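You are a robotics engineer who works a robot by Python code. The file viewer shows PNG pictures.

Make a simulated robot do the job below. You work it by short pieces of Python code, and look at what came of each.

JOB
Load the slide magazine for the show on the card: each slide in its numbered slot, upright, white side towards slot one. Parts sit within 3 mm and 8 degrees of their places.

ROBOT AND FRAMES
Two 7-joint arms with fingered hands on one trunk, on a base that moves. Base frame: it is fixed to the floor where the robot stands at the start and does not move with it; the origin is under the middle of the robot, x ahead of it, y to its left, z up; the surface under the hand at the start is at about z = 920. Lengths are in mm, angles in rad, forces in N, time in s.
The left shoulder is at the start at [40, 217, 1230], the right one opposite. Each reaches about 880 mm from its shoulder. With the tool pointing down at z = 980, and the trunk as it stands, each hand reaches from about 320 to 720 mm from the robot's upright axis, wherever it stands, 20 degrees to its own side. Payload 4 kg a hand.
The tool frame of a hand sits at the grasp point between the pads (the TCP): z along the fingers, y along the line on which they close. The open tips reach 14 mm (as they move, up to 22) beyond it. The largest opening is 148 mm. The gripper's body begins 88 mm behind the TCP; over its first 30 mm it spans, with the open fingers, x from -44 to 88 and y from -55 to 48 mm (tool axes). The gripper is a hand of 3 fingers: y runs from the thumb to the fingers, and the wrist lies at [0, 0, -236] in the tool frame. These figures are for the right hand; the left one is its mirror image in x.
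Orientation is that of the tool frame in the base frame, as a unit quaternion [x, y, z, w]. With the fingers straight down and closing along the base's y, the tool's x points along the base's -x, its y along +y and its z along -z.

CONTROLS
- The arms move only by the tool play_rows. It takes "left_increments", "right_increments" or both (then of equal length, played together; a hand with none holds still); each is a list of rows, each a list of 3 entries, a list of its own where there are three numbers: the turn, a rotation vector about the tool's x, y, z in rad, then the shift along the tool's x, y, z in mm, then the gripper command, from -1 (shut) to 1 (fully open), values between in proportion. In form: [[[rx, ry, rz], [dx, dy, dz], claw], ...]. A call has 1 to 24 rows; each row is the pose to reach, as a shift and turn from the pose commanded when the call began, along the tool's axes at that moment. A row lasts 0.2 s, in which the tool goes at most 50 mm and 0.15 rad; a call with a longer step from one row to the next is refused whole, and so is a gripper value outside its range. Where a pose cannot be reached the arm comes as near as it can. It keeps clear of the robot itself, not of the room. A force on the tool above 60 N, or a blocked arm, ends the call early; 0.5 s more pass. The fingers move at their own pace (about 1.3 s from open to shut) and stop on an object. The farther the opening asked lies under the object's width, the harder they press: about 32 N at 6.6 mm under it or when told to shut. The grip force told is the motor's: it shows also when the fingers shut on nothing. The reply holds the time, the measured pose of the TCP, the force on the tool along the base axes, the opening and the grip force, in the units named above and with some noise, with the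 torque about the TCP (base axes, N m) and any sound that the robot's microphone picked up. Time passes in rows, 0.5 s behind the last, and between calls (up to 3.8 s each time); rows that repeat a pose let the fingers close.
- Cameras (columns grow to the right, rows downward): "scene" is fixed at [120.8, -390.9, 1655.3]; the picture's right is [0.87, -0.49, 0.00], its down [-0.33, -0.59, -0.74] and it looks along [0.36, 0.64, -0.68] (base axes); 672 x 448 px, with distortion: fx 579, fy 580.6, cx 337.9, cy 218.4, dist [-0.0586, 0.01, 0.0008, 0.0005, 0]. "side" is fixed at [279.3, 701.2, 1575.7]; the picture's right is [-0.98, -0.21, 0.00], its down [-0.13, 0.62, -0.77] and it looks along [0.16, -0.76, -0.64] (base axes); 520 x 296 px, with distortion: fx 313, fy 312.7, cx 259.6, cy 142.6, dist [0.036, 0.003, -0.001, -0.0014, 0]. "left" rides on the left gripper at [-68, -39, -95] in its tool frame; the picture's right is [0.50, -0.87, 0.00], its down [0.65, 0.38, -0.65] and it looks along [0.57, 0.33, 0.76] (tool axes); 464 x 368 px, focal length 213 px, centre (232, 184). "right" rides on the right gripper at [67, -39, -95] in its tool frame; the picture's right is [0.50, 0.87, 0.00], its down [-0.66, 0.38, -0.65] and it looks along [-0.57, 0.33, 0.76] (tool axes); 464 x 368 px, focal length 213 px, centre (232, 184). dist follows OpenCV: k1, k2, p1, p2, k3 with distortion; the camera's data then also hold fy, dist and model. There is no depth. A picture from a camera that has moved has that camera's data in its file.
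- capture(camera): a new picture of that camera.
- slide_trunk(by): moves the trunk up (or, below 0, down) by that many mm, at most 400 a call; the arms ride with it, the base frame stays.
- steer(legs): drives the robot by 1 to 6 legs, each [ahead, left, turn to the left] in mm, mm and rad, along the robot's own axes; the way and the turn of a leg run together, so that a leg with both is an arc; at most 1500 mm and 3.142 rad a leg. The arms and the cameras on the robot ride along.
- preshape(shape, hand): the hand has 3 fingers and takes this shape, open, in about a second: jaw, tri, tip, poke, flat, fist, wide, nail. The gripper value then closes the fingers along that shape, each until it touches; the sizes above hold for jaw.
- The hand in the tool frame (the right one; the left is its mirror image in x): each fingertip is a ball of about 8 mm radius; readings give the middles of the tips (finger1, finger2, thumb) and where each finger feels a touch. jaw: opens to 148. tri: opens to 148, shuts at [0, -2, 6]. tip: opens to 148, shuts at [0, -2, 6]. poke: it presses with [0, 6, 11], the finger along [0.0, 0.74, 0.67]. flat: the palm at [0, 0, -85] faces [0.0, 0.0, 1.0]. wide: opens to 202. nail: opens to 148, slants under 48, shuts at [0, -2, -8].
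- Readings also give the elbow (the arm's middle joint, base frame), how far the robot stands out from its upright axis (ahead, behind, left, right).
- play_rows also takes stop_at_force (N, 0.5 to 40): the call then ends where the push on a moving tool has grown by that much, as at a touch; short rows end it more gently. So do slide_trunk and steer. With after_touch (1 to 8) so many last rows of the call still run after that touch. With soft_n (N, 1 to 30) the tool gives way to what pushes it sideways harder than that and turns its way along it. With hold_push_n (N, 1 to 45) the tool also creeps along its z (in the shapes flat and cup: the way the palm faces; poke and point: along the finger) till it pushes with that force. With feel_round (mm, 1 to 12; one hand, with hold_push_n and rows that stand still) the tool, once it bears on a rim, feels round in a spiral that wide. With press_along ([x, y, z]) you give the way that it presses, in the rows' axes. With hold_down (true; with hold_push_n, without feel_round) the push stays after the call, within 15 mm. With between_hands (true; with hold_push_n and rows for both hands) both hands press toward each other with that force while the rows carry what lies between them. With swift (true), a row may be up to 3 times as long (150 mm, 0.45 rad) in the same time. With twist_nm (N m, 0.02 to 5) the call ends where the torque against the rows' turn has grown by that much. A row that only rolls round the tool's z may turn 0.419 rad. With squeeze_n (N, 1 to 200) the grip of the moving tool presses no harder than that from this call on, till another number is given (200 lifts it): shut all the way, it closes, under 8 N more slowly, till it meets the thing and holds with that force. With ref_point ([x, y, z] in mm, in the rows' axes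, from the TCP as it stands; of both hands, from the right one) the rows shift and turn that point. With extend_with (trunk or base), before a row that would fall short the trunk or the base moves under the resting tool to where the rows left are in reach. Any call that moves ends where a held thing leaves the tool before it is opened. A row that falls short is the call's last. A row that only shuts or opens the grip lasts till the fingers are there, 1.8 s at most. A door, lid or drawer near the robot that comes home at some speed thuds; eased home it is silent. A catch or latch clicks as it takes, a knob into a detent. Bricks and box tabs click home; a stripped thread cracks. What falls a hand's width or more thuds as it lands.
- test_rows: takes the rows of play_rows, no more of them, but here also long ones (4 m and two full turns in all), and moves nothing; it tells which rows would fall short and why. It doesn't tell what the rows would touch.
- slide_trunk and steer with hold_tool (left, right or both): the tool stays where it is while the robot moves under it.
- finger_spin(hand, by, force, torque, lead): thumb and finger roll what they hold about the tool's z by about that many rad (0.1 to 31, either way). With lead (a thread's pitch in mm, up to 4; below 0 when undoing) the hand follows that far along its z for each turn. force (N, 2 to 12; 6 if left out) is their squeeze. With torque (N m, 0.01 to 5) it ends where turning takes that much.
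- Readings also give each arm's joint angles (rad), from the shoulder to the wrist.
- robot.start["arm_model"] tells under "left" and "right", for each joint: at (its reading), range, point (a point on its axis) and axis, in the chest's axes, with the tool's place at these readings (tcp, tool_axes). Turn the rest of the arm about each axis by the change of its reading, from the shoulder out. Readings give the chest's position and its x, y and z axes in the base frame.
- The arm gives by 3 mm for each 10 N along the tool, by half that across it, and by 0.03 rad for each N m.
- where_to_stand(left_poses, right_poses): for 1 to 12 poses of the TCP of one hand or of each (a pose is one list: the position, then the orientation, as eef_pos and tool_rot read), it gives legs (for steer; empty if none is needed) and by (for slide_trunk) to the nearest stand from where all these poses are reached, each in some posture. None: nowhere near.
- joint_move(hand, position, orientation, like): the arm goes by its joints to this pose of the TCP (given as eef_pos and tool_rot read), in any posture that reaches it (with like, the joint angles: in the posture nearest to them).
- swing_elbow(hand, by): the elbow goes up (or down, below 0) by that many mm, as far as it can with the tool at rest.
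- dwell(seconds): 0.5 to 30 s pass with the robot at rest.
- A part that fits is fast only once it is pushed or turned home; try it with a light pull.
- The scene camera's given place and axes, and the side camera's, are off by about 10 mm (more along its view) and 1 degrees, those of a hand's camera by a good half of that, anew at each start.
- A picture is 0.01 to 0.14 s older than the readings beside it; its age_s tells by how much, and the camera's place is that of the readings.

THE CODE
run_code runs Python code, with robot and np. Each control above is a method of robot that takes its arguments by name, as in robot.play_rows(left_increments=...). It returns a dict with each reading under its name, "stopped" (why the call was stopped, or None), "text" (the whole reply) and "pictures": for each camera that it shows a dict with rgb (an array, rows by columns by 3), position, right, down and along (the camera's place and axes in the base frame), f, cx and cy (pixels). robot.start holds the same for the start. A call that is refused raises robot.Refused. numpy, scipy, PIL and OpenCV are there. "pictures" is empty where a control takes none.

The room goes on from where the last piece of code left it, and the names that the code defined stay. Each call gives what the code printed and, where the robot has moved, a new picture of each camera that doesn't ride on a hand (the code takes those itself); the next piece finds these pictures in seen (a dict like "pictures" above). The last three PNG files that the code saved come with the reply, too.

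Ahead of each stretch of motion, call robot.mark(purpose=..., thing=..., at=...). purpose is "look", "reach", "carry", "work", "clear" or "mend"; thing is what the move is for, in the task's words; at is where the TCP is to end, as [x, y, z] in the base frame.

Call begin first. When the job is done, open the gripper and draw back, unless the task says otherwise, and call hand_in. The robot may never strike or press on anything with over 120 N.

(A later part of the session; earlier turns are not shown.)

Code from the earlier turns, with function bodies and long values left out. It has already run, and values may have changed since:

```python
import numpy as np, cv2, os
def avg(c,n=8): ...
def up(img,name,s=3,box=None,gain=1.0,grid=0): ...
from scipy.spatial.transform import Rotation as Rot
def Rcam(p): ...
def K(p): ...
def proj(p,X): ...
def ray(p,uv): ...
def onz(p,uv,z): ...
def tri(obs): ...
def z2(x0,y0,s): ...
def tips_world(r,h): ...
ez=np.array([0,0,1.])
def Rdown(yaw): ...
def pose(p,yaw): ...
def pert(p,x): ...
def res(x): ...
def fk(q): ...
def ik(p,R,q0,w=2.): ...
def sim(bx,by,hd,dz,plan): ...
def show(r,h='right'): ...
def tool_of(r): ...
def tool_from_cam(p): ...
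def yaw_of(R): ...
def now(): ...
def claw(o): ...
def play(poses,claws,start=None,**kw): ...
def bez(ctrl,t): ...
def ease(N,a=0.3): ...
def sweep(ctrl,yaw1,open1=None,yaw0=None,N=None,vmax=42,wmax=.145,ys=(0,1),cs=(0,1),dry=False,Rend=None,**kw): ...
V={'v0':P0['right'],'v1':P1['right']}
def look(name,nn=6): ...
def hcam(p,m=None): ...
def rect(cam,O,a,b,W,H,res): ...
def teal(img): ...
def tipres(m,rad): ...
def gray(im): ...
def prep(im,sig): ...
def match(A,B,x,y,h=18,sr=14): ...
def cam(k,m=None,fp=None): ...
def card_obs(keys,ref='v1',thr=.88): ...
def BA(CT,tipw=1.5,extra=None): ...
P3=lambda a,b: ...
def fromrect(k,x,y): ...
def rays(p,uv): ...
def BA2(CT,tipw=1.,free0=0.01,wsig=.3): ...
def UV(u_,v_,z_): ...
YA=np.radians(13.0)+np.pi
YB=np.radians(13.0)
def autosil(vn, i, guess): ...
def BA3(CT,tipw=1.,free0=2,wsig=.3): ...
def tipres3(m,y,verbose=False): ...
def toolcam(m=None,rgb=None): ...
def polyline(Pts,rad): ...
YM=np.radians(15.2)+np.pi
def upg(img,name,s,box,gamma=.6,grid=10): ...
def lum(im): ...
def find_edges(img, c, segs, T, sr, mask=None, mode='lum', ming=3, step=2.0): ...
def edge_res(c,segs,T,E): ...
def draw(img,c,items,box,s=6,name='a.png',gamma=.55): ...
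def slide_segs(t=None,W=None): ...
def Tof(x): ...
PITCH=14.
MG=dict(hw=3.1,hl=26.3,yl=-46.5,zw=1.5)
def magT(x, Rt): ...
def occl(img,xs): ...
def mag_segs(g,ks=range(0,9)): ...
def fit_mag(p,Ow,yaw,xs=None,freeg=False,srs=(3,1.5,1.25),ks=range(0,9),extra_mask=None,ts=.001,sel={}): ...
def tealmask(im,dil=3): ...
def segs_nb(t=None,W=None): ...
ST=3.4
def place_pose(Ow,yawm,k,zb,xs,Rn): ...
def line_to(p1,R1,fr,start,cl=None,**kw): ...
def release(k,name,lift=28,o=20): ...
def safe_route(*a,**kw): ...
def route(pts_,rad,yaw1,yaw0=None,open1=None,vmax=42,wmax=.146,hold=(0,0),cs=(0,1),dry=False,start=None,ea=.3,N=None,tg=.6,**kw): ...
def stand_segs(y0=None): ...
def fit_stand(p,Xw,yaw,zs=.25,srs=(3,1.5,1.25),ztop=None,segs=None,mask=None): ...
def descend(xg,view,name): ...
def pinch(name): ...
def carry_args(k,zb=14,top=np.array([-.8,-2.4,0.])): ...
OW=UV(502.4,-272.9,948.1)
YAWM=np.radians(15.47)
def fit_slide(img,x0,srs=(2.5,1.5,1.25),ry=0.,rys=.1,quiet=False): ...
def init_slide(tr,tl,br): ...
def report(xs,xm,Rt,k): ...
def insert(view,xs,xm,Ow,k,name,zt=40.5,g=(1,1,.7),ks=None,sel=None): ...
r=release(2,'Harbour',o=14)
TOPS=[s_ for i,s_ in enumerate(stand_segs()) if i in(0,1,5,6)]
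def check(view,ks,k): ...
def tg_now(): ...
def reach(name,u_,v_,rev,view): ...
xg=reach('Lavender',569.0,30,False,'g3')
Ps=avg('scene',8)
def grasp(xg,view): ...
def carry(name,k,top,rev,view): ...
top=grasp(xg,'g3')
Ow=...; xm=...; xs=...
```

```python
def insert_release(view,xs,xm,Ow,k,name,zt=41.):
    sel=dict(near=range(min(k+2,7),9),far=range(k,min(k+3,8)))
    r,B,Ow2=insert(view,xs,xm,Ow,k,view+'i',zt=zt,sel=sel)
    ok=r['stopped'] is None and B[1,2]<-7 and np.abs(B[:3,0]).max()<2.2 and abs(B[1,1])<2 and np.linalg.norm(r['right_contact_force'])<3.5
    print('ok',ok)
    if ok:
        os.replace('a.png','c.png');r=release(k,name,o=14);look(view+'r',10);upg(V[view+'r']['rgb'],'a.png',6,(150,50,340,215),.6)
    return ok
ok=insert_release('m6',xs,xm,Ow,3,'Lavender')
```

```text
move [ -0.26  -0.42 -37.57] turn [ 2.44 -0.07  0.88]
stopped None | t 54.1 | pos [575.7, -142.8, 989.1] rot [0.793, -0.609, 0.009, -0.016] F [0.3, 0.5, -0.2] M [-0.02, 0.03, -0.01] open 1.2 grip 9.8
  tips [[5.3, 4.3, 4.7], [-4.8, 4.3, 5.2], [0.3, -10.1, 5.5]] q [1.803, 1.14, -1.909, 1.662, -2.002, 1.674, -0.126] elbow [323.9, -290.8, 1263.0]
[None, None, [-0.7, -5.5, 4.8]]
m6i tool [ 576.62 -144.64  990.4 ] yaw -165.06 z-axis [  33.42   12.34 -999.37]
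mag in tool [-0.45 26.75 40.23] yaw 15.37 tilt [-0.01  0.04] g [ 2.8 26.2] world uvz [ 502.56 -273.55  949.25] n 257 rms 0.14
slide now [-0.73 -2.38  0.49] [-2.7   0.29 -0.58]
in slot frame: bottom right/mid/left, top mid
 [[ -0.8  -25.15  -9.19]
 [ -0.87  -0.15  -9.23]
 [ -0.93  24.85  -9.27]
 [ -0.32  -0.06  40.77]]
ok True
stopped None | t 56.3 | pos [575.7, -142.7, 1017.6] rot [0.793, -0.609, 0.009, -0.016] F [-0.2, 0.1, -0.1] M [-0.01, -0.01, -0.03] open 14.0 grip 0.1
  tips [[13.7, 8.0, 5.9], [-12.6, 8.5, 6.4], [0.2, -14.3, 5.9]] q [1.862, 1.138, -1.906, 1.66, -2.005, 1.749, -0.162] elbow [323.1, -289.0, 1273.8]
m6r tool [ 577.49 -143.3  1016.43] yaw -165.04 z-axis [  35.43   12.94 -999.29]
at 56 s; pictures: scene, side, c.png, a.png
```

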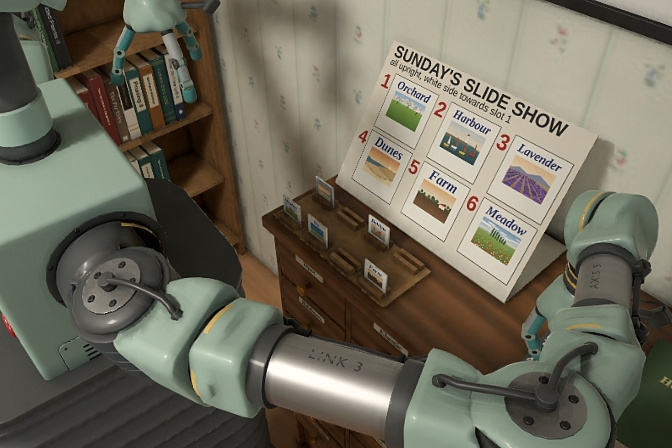

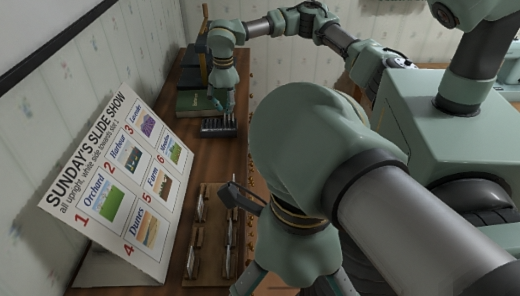

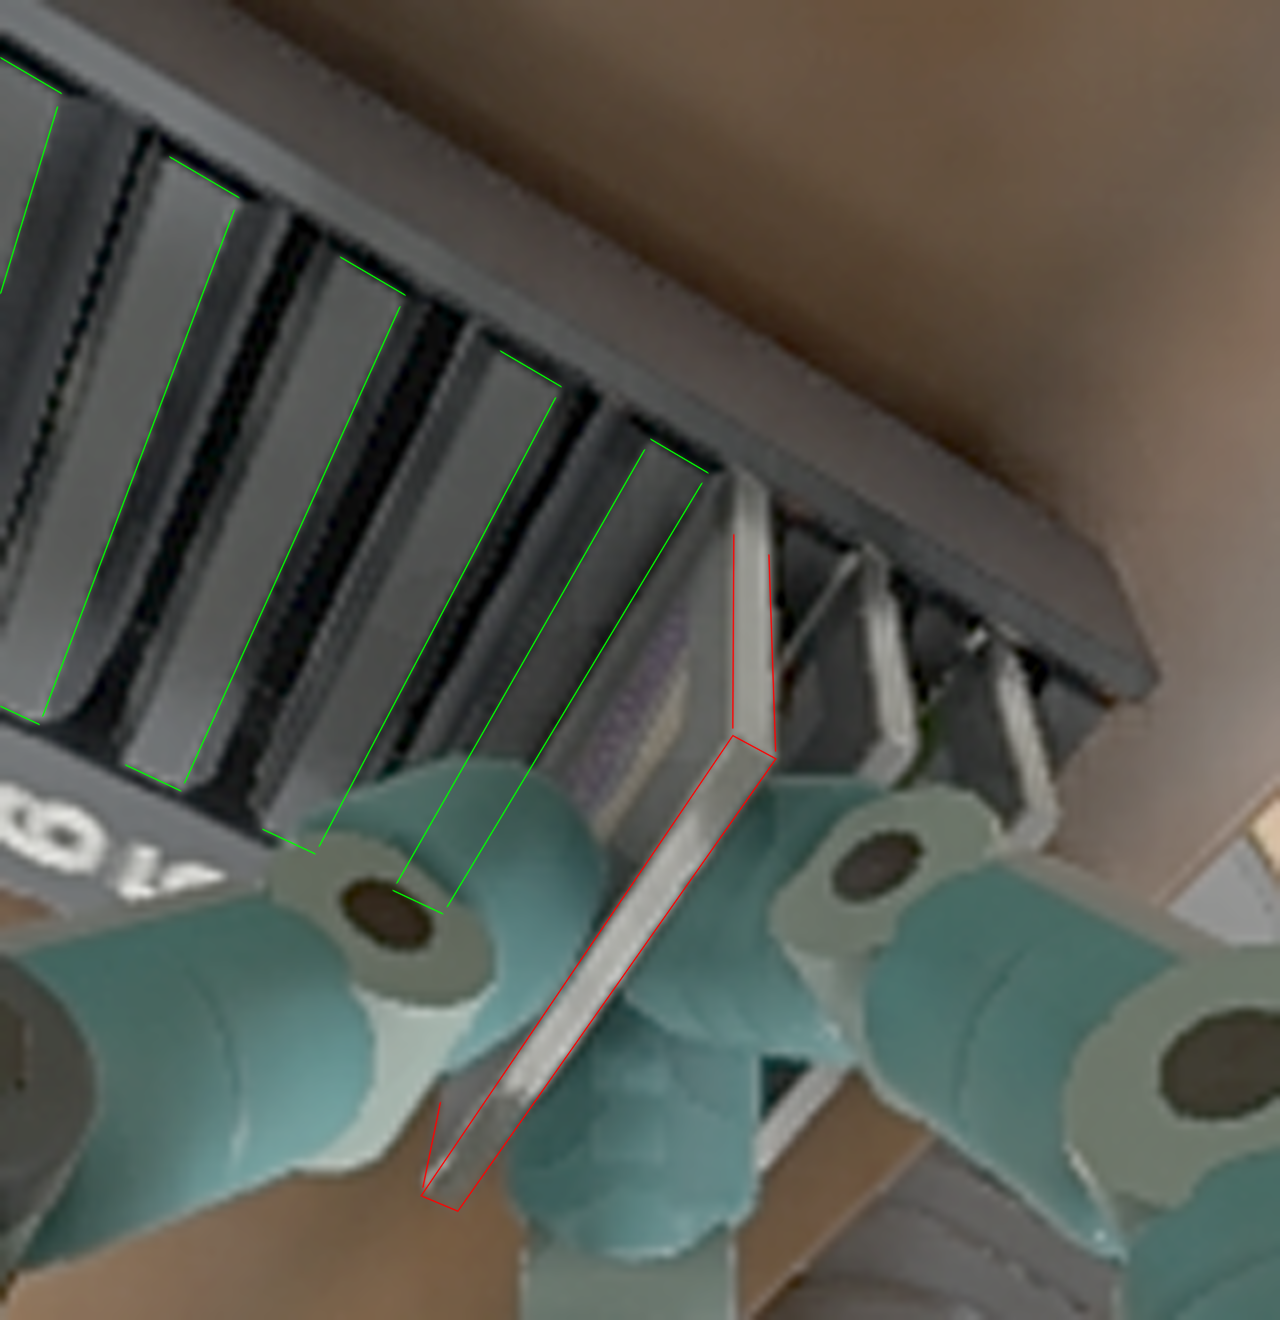

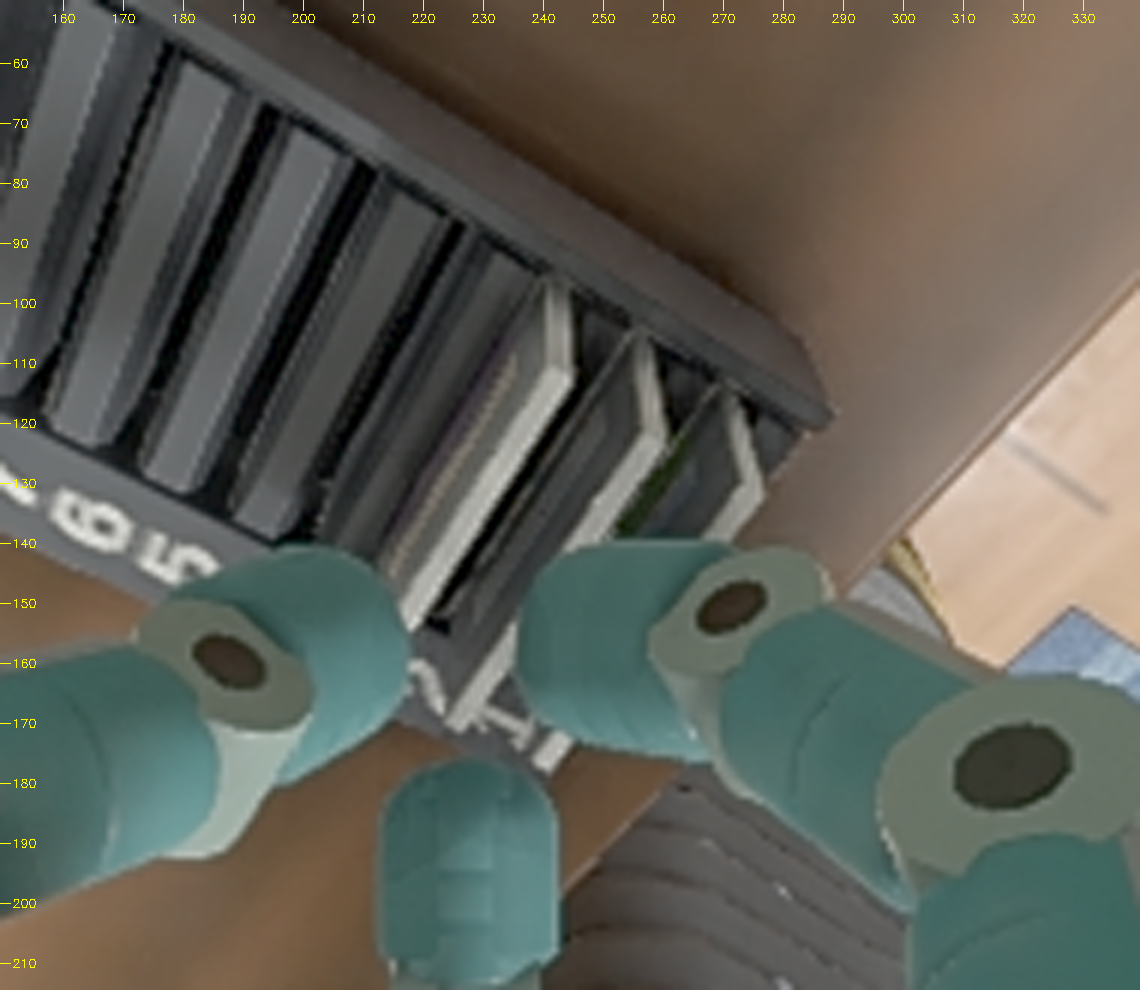

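```python
p_,R_=now();tgt=UV(573.6,251,1004);mid=p_+(tgt-p_)*.12;mid[2]=1026
import io,contextlib
f=io.StringIO()
with contextlib.redirect_stdout(f): route([mid,np.r_[tgt[:2],1026],tgt],[(25,40),(90,22)],YB+2*np.pi,yaw0=YM,open1=40,cs=(.1,.6),ea=.2,hold=(0,1),tg=tg_now(),dry=True)
print(f.getvalue()[-420:])
if 'every row is in reach' in f.getvalue():
    xg=reach('Dunes',570.7,251,True,'g4')
    upg(V['g4']['rgb'],'a.png',3,(0,0,464,368),.8,20)
    Ps=avg('scene',8);up(Ps['rgb'],'s.png',8,(490,320,610,430),1.5,10)
```

```text
.46]
 [ 566.76  170.7  1025.93  342.49   -0.46]
 [ 569.09  198.03 1024.81  350.85   -0.46]
 [ 571.12  221.93 1021.9   359.21   -0.46]
 [ 572.61  239.36 1016.97  367.57   -0.46]
 [ 573.44  249.1  1009.87  373.     -0.46]
 [ 573.6   251.   1004.    373.     -0.46]]
every row is in reach
right fingertips at the last pose, as now bent (base frame): [[505.0, 392.0, 1000.0], [511.0, 367.0, 1000.0], [486.0, 374.0, 1000.0]]

stopped None | t 61.9 | pos [499.6, 378.0, 1006.6] rot [0.625, 0.781, 0.003, 0.0] F [-0.2, 0.3, -0.7] M [-0.02, 0.0, 0.01] open 39.0 grip 0.1
  tips [[24.1, 14.1, 5.8], [-23.9, 13.8, 5.5], [-0.1, -27.6, 5.5]] q [1.812, -0.061, -1.873, 1.382, -1.731, 1.557, -2.311] elbow [448.8, 105.4, 1307.8]
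g4 tool [ 500.41  377.27 1006.61] yaw 12.71 z-axis [   4.62    5.87 -999.97]
stand: in tool [-2.38 -2.69 32.58] world uvz [571.25 249.82 974.01] yaw 12.81 lean [-0.37  0.02] n 151 rms 0.18
stand: in tool [-2.18 -2.82 32.09] world uvz [571.12 250.03 974.5 ] yaw 12.85 lean [-0.4   0.04] n 153 rms 0.19
at 62 s; pictures: scene, side, b.png, a.png, s.png
```

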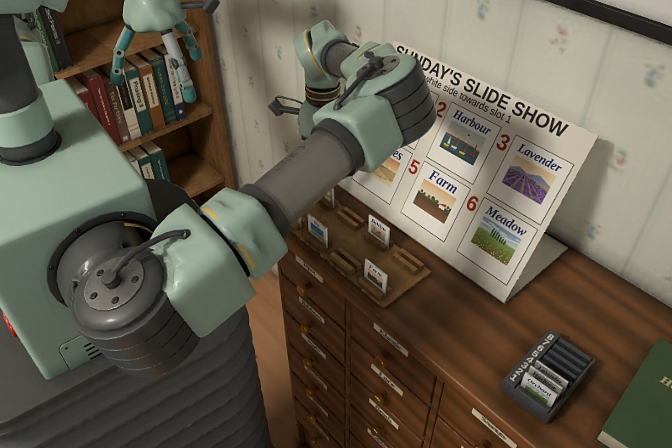

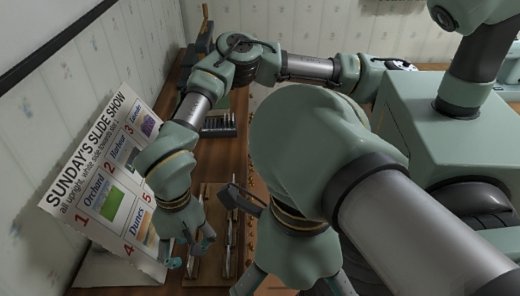

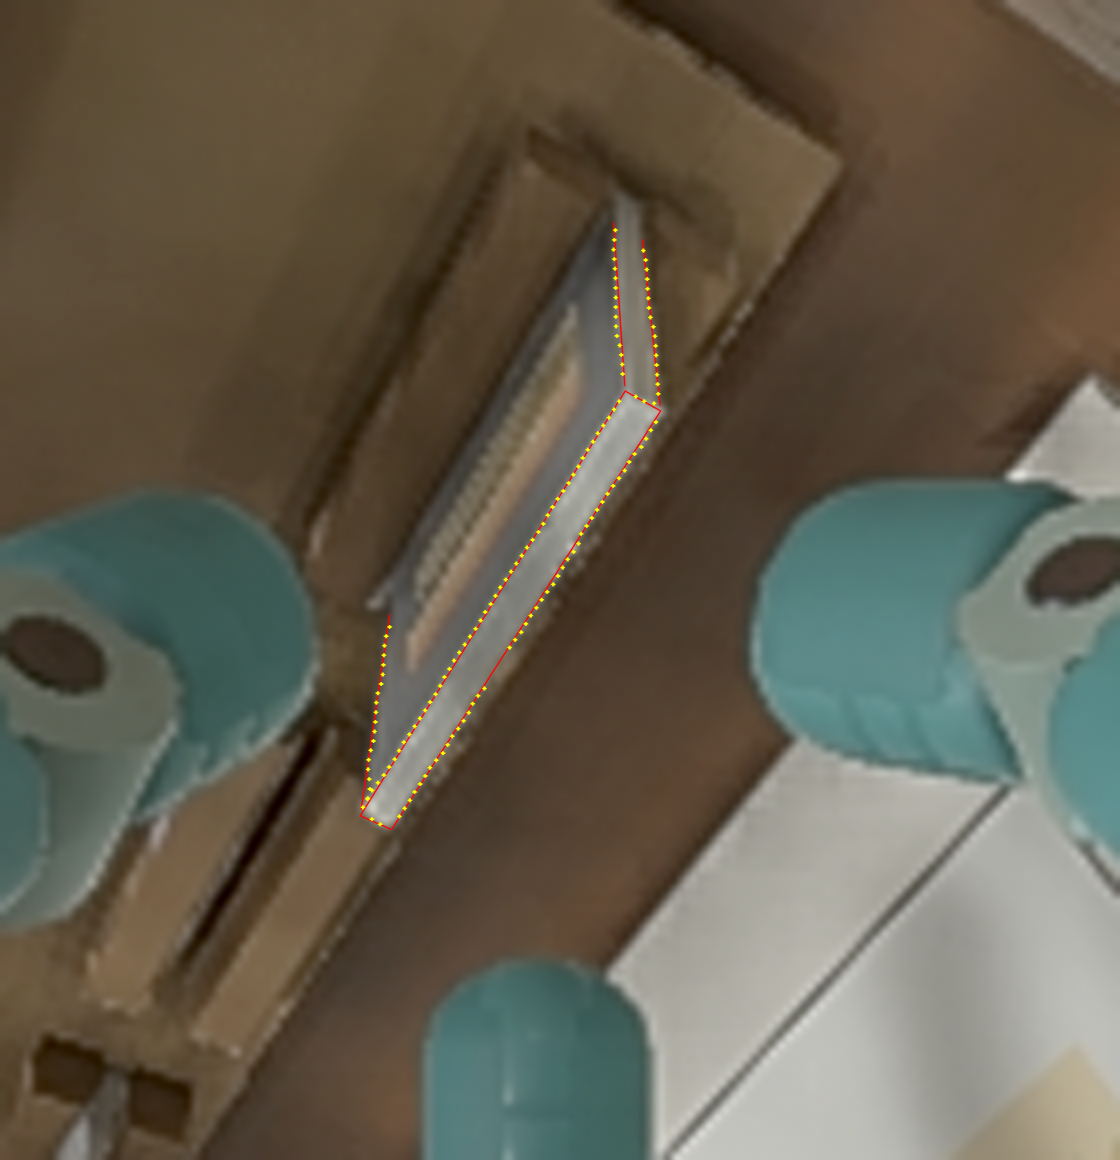

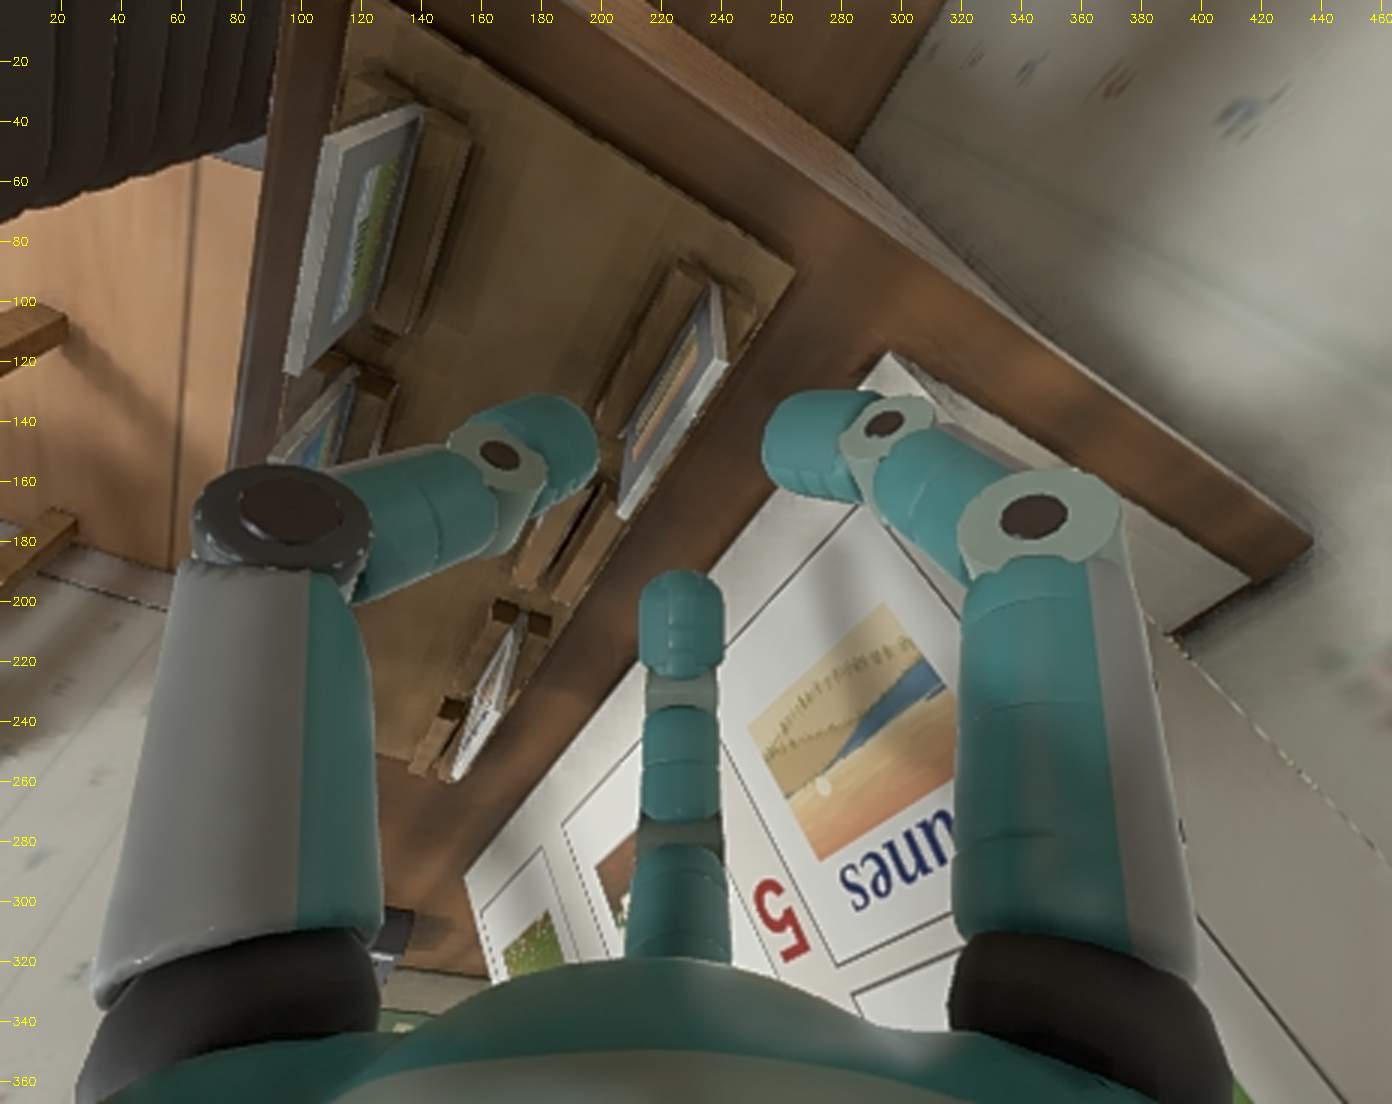

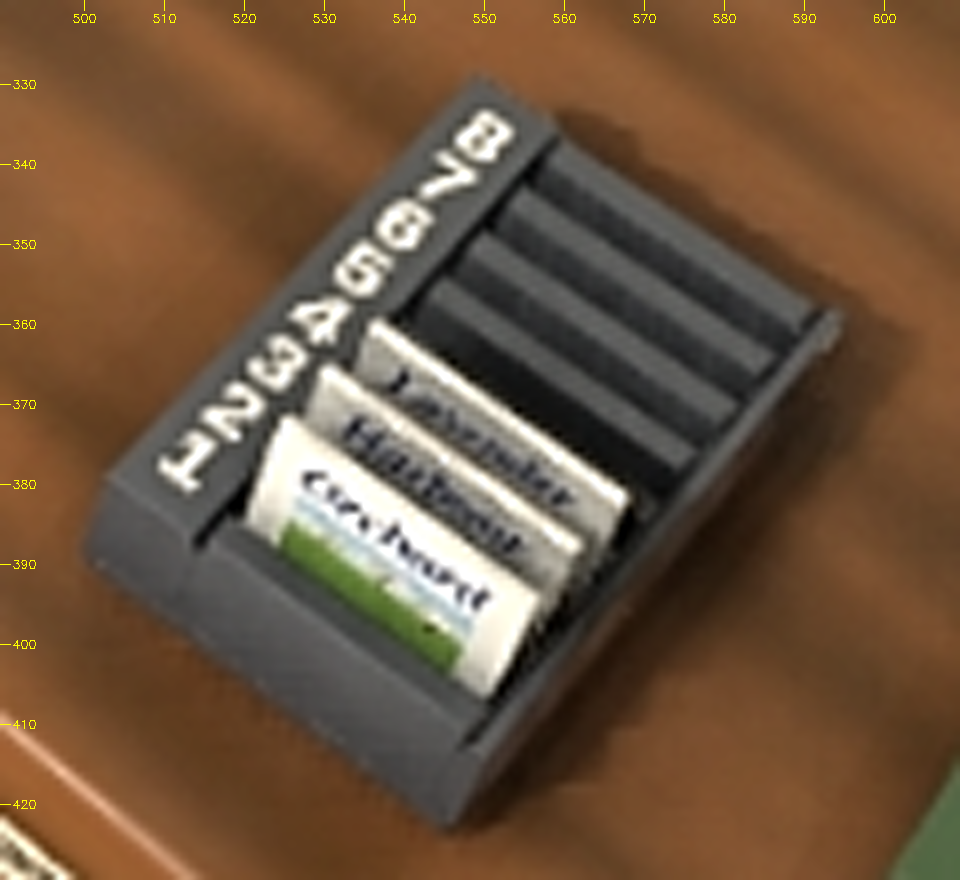

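```python
ZTOP=974.4;xg[2]-=.2
top=grasp(xg,'g4')
if top is not None: xs,xm,Ow=carry('Dunes',4,top,True,'m7')
```

```text
move [  0.18  -1.42 -32.51]
stopped None | t 63.3 | pos [500.1, 375.2, 972.8] rot [0.624, 0.781, -0.002, 0.001] F [-0.6, 0.5, 0.2] M [0.0, 0.0, 0.02] open 33.0 grip 0.0
  tips [[20.3, 12.9, 6.0], [-20.2, 11.8, 4.7], [-0.2, -24.1, 5.5]] q [1.758, -0.068, -1.904, 1.377, -1.758, 1.517, -2.288] elbow [456.8, 111.8, 1285.6]
g4b tool [501.8  375.   973.16] yaw 12.75 z-axis [   0.9    -3.66 -999.99]
stand: in tool [ 0.4  -2.1  -1.08] world uvz [572.51 249.92 974.24] yaw 12.93 lean [-0.52  0.07] n 181 rms 0.19
err [ 1.    0.4  -0.88]
stopped None | t 65.2 | pos [500.1, 375.4, 972.8] rot [0.624, 0.781, -0.001, 0.0] F [0.6, 0.1, 0.5] M [-0.03, 0.02, 0.0] open 2.2 grip 10.0
  tips [[6.1, 5.2, 5.4], [-5.7, 3.9, 5.7], [-0.4, -9.9, 5.4]] q [1.758, -0.068, -1.904, 1.377, -1.758, 1.517, -2.288] elbow [456.8, 111.8, 1285.6]
touch [None, [-2.8, 0.3, 6.1], [0.2, -5.0, 6.1]]
g4c tool [501.89 375.23 973.23] yaw 12.76 z-axis [   0.67   -3.44 -999.99]
stand: in tool [ 0.84 -2.96 -1.5 ] world uvz [571.8  250.58 974.73] yaw 12.33 lean [-1.03  0.03] n 138 rms 0.22
stopped None | t 71.3 | pos [589.5, -138.0, 1021.5] rot [0.796, -0.605, 0.001, -0.001] F [-0.1, -0.1, 0.1] M [-0.01, 0.03, -0.01] open 2.9 grip 9.9
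  tips [[4.4, 5.7, 5.1], [-5.5, 4.2, 4.7], [-0.4, -9.9, 5.4]] q [1.913, 1.061, -1.983, 1.566, -1.948, 1.756, -0.209] elbow [342.6, -270.5, 1284.8]
[None, None, [0.2, -5.4, 6.0]]
m7 tool [ 591.57 -138.04 1022.42] yaw -164.46 z-axis [    1.12     1.55 -1000.  ]
slide top [ 0.5  -2.43 -1.58] rot deg [-2.01 -0.65  1.62] bottom [-0.09 -0.69 48.39] n [56 57 26 24 24  9  3  2  4] cost 68.2
slide top [ 0.28 -2.38 -1.44] rot deg [-1.97 -0.15  1.54] bottom [ 0.13 -0.67 48.53] n [56 57 26 24 24  9  3  2  4] cost 72.1
mag in tool [ 1.16 41.36 73.7 ] yaw 15.49 tilt [-0.02  0.01] g [ 2.79 26.19] world uvz [ 502.77 -273.11  948.66] n 207 rms 0.13
in slot frame: bottom right/mid/left, top mid
 [[ -0.67 -23.95  25.14]
 [ -0.01   1.04  25.23]
 [  0.64  26.03  25.33]
 [  1.62   0.81  75.21]]
at 71 s; pictures: scene, side, b.png, a.png
```

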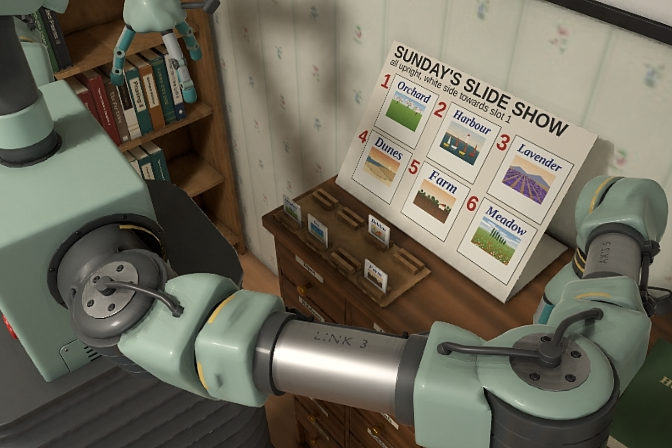

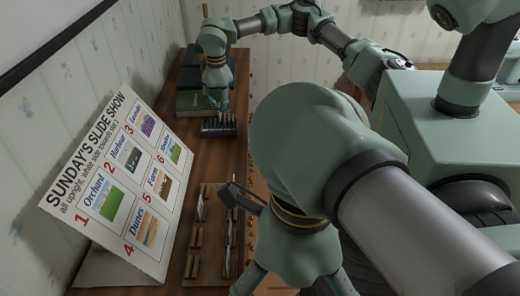

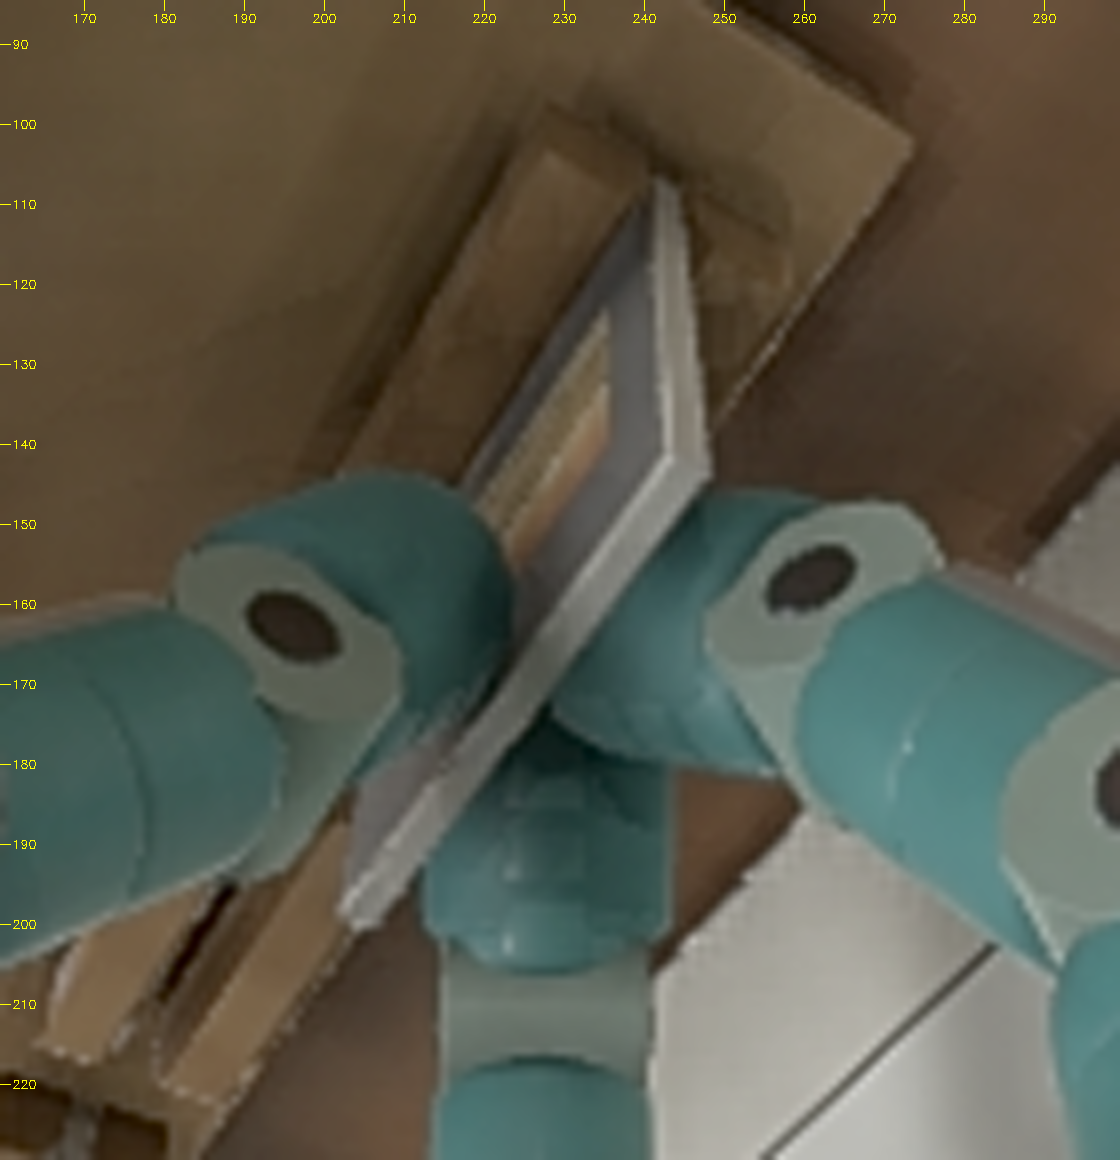

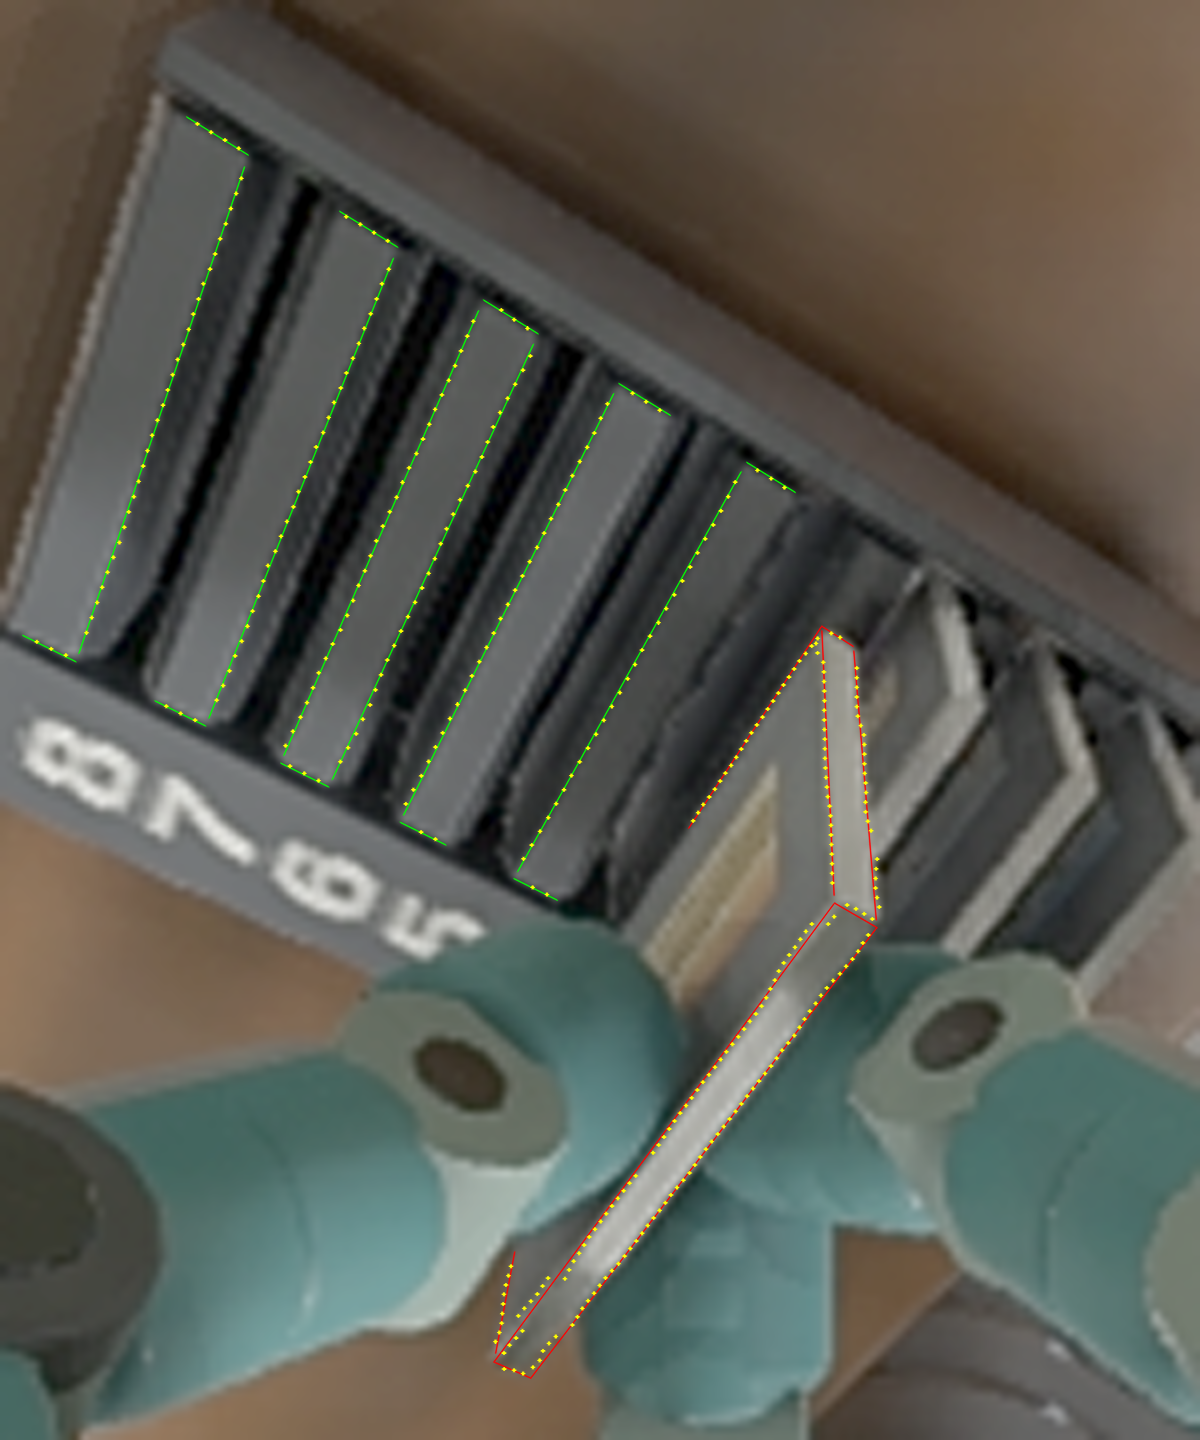

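```python
ok=insert_release('m7',xs,xm,Ow,4,'Dunes',zt=40.)
```

```text
move [ -1.29  -1.28 -33.76] turn [ 1.88  0.22 -1.03]
stopped None | t 73.7 | pos [589.0, -138.1, 990.6] rot [0.801, -0.599, 0.01, -0.011] F [0.5, 0.4, 0.2] M [0.0, -0.04, -0.01] open 2.9 grip 10.0
  tips [[4.4, 5.7, 5.1], [-5.5, 4.2, 4.7], [-0.4, -9.9, 5.4]] q [1.84, 1.089, -1.965, 1.609, -1.965, 1.655, -0.157] elbow [336.8, -276.6, 1272.2]
[None, None, [-0.2, -5.7, 6.0]]
m7i tool [ 588.68 -138.82  989.34] yaw -163.46 z-axis [  29.94    3.55 -999.55]
mag in tool [-0.58 40.04 39.74] yaw 15.42 tilt [-0.01  0.02] g [ 2.8 26.2] world uvz [ 502.16 -272.35  948.43] n 219 rms 0.15
slide now [ 0.47 -2.38 -1.69] [-1.27 -0.16  1.25]
in slot frame: bottom right/mid/left, top mid
 [[ -0.5  -25.12  -7.27]
 [ -0.44  -0.12  -7.31]
 [ -0.38  24.88  -7.35]
 [ -0.83  -0.03  42.69]]
ok True
stopped None | t 75.6 | pos [589.8, -138.4, 1016.9] rot [0.801, -0.599, 0.01, -0.011] F [0.2, -1.0, -0.5] M [0.03, 0.0, -0.02] open 13.0 grip 0.1
  tips [[12.7, 6.8, 6.1], [-14.2, 7.8, 5.9], [0.0, -15.2, 6.8]] q [1.899, 1.087, -1.965, 1.602, -1.967, 1.724, -0.195] elbow [333.7, -275.8, 1279.9]
m7r tool [ 589.98 -139.4  1016.1 ] yaw -163.42 z-axis [  30.37    3.21 -999.53]
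at 76 s; pictures: scene, side, c.png, a.png
```

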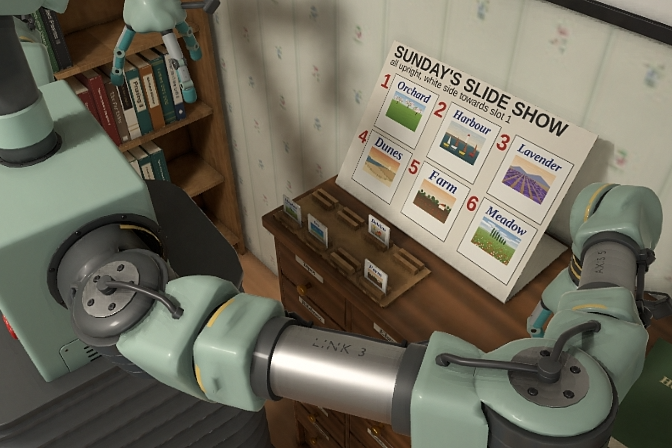

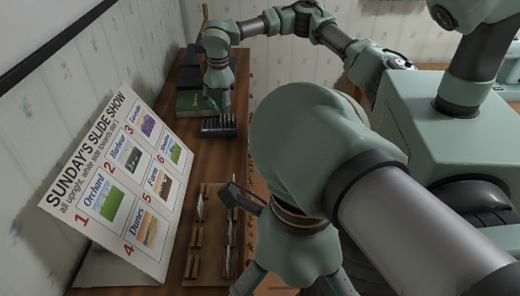

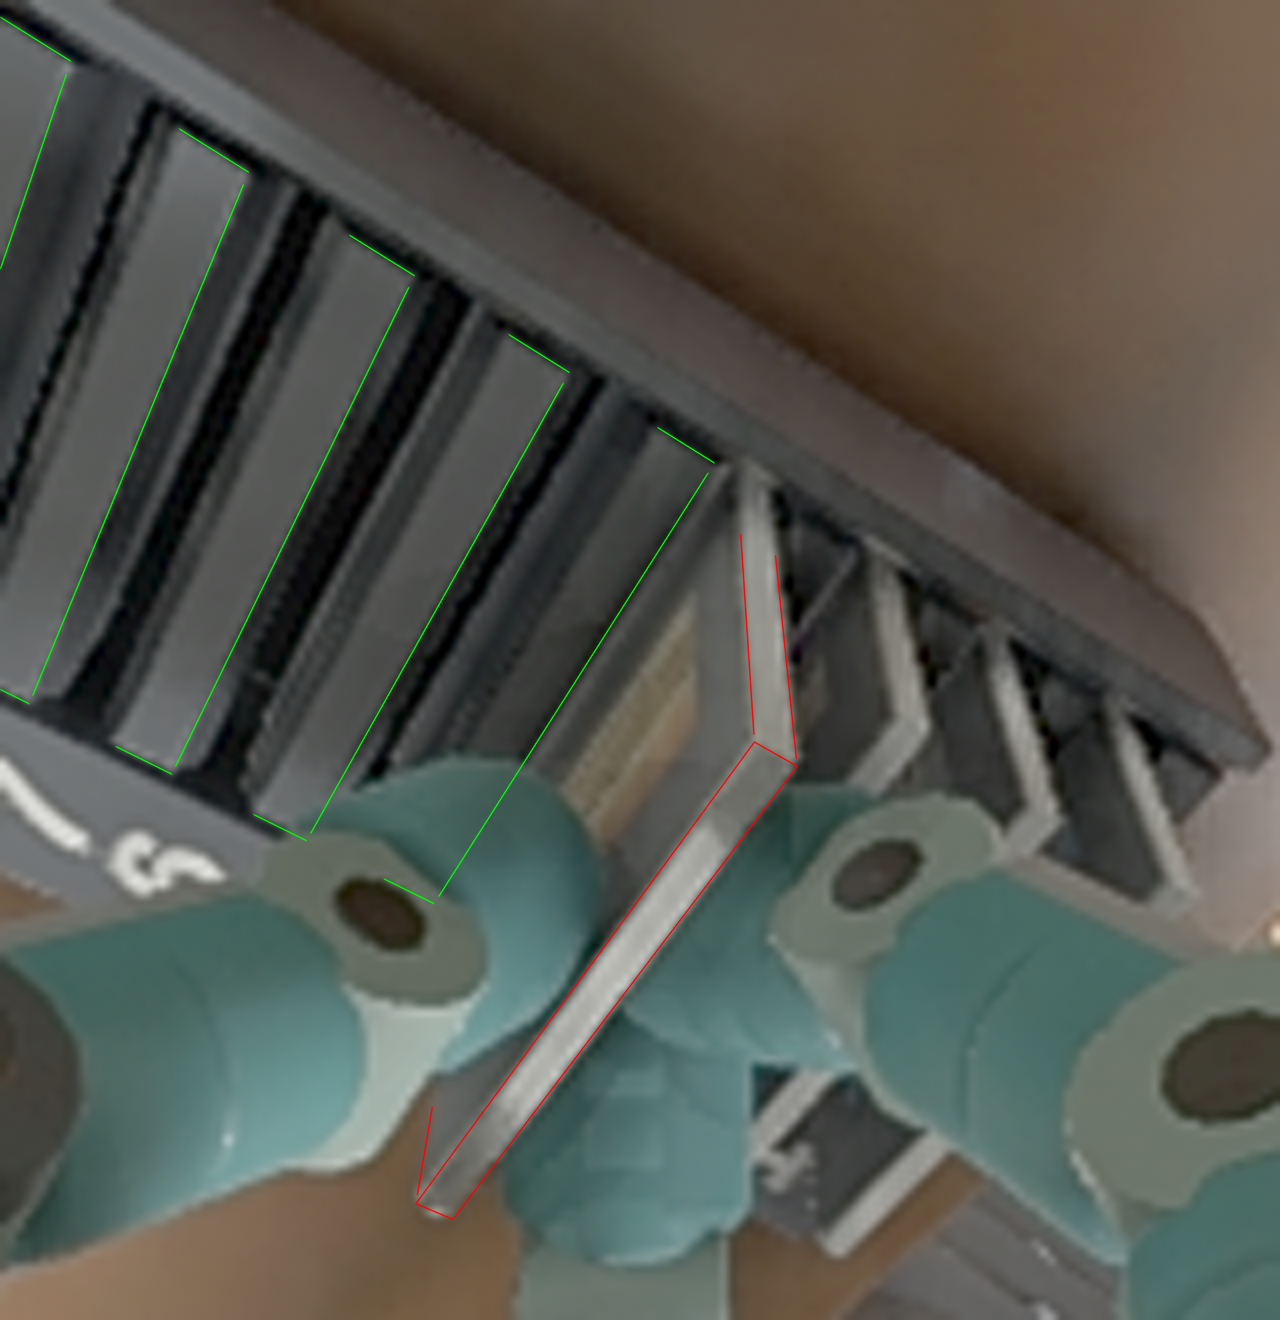

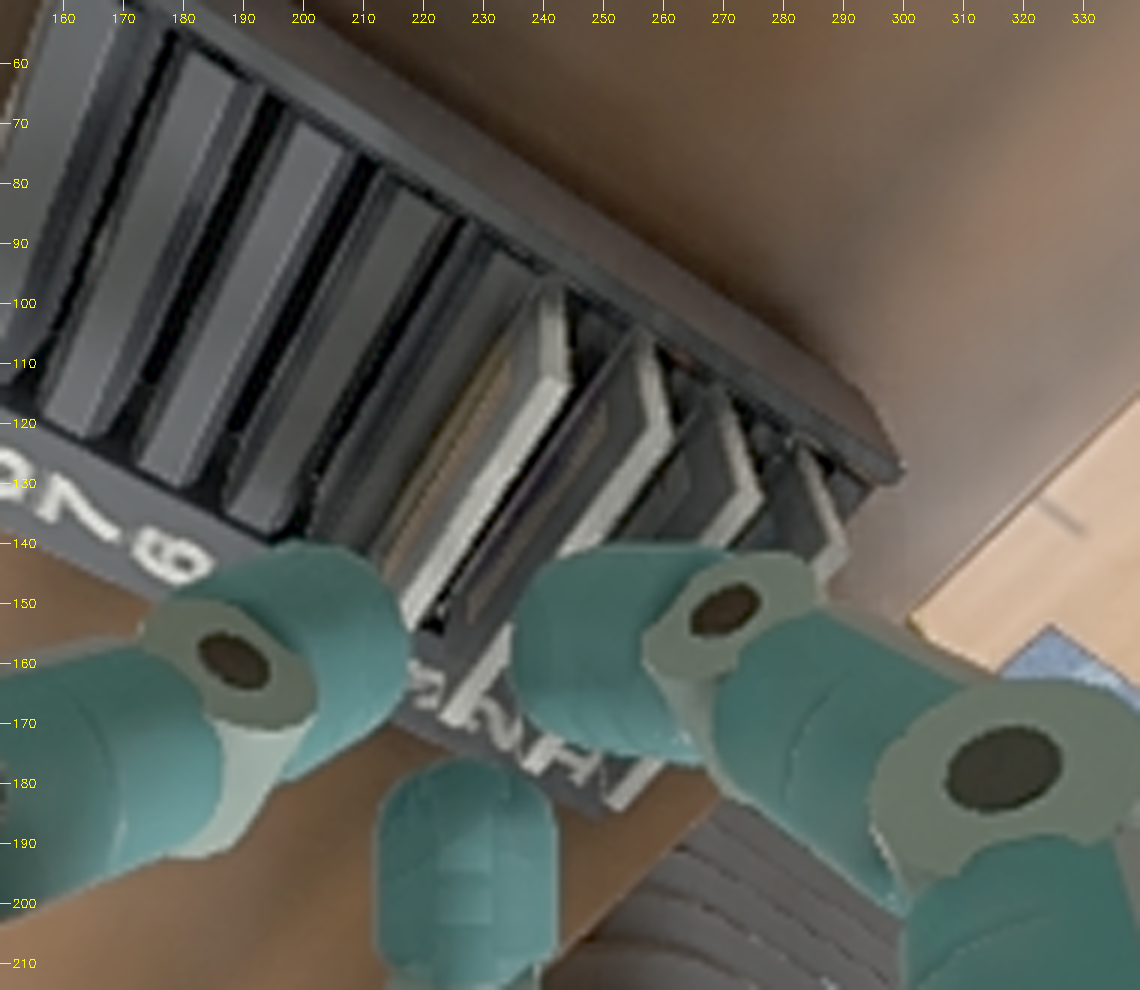

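```python
xg=reach('Farm',489.3,29.3,False,'g5')
Ps=avg('scene',8);up(Ps['rgb'],'s.png',10,(490,320,610,430),1.5,10)
```

```text
stopped None | t 78.9 | pos [465.9, 141.0, 1007.1] rot [0.784, -0.621, -0.001, -0.003] F [0.0, 0.4, -0.2] M [0.0, 0.0, 0.0] open 39.1 grip 0.1
  tips [[24.5, 13.9, 6.2], [-24.4, 14.4, 5.4], [-0.9, -28.5, 6.0]] q [1.766, 0.618, -1.77, 2.098, -1.997, 1.691, 0.855] elbow [438.1, -134.2, 1283.9]
g5 tool [ 467.35  140.67 1007.33] yaw -166.76 z-axis [   4.89    5.06 -999.98]
stand: in tool [-0.79 -1.54 33.19] world uvz [488.92  30.3  974.15] yaw 192.84 lean [0.15 0.02] n 156 rms 0.17
stand: in tool [-0.72 -1.58 33.04] world uvz [488.96  30.23 974.31] yaw 192.86 lean [0.14 0.03] n 156 rms 0.17
at 79 s; pictures: scene, side, b.png, s.png
```

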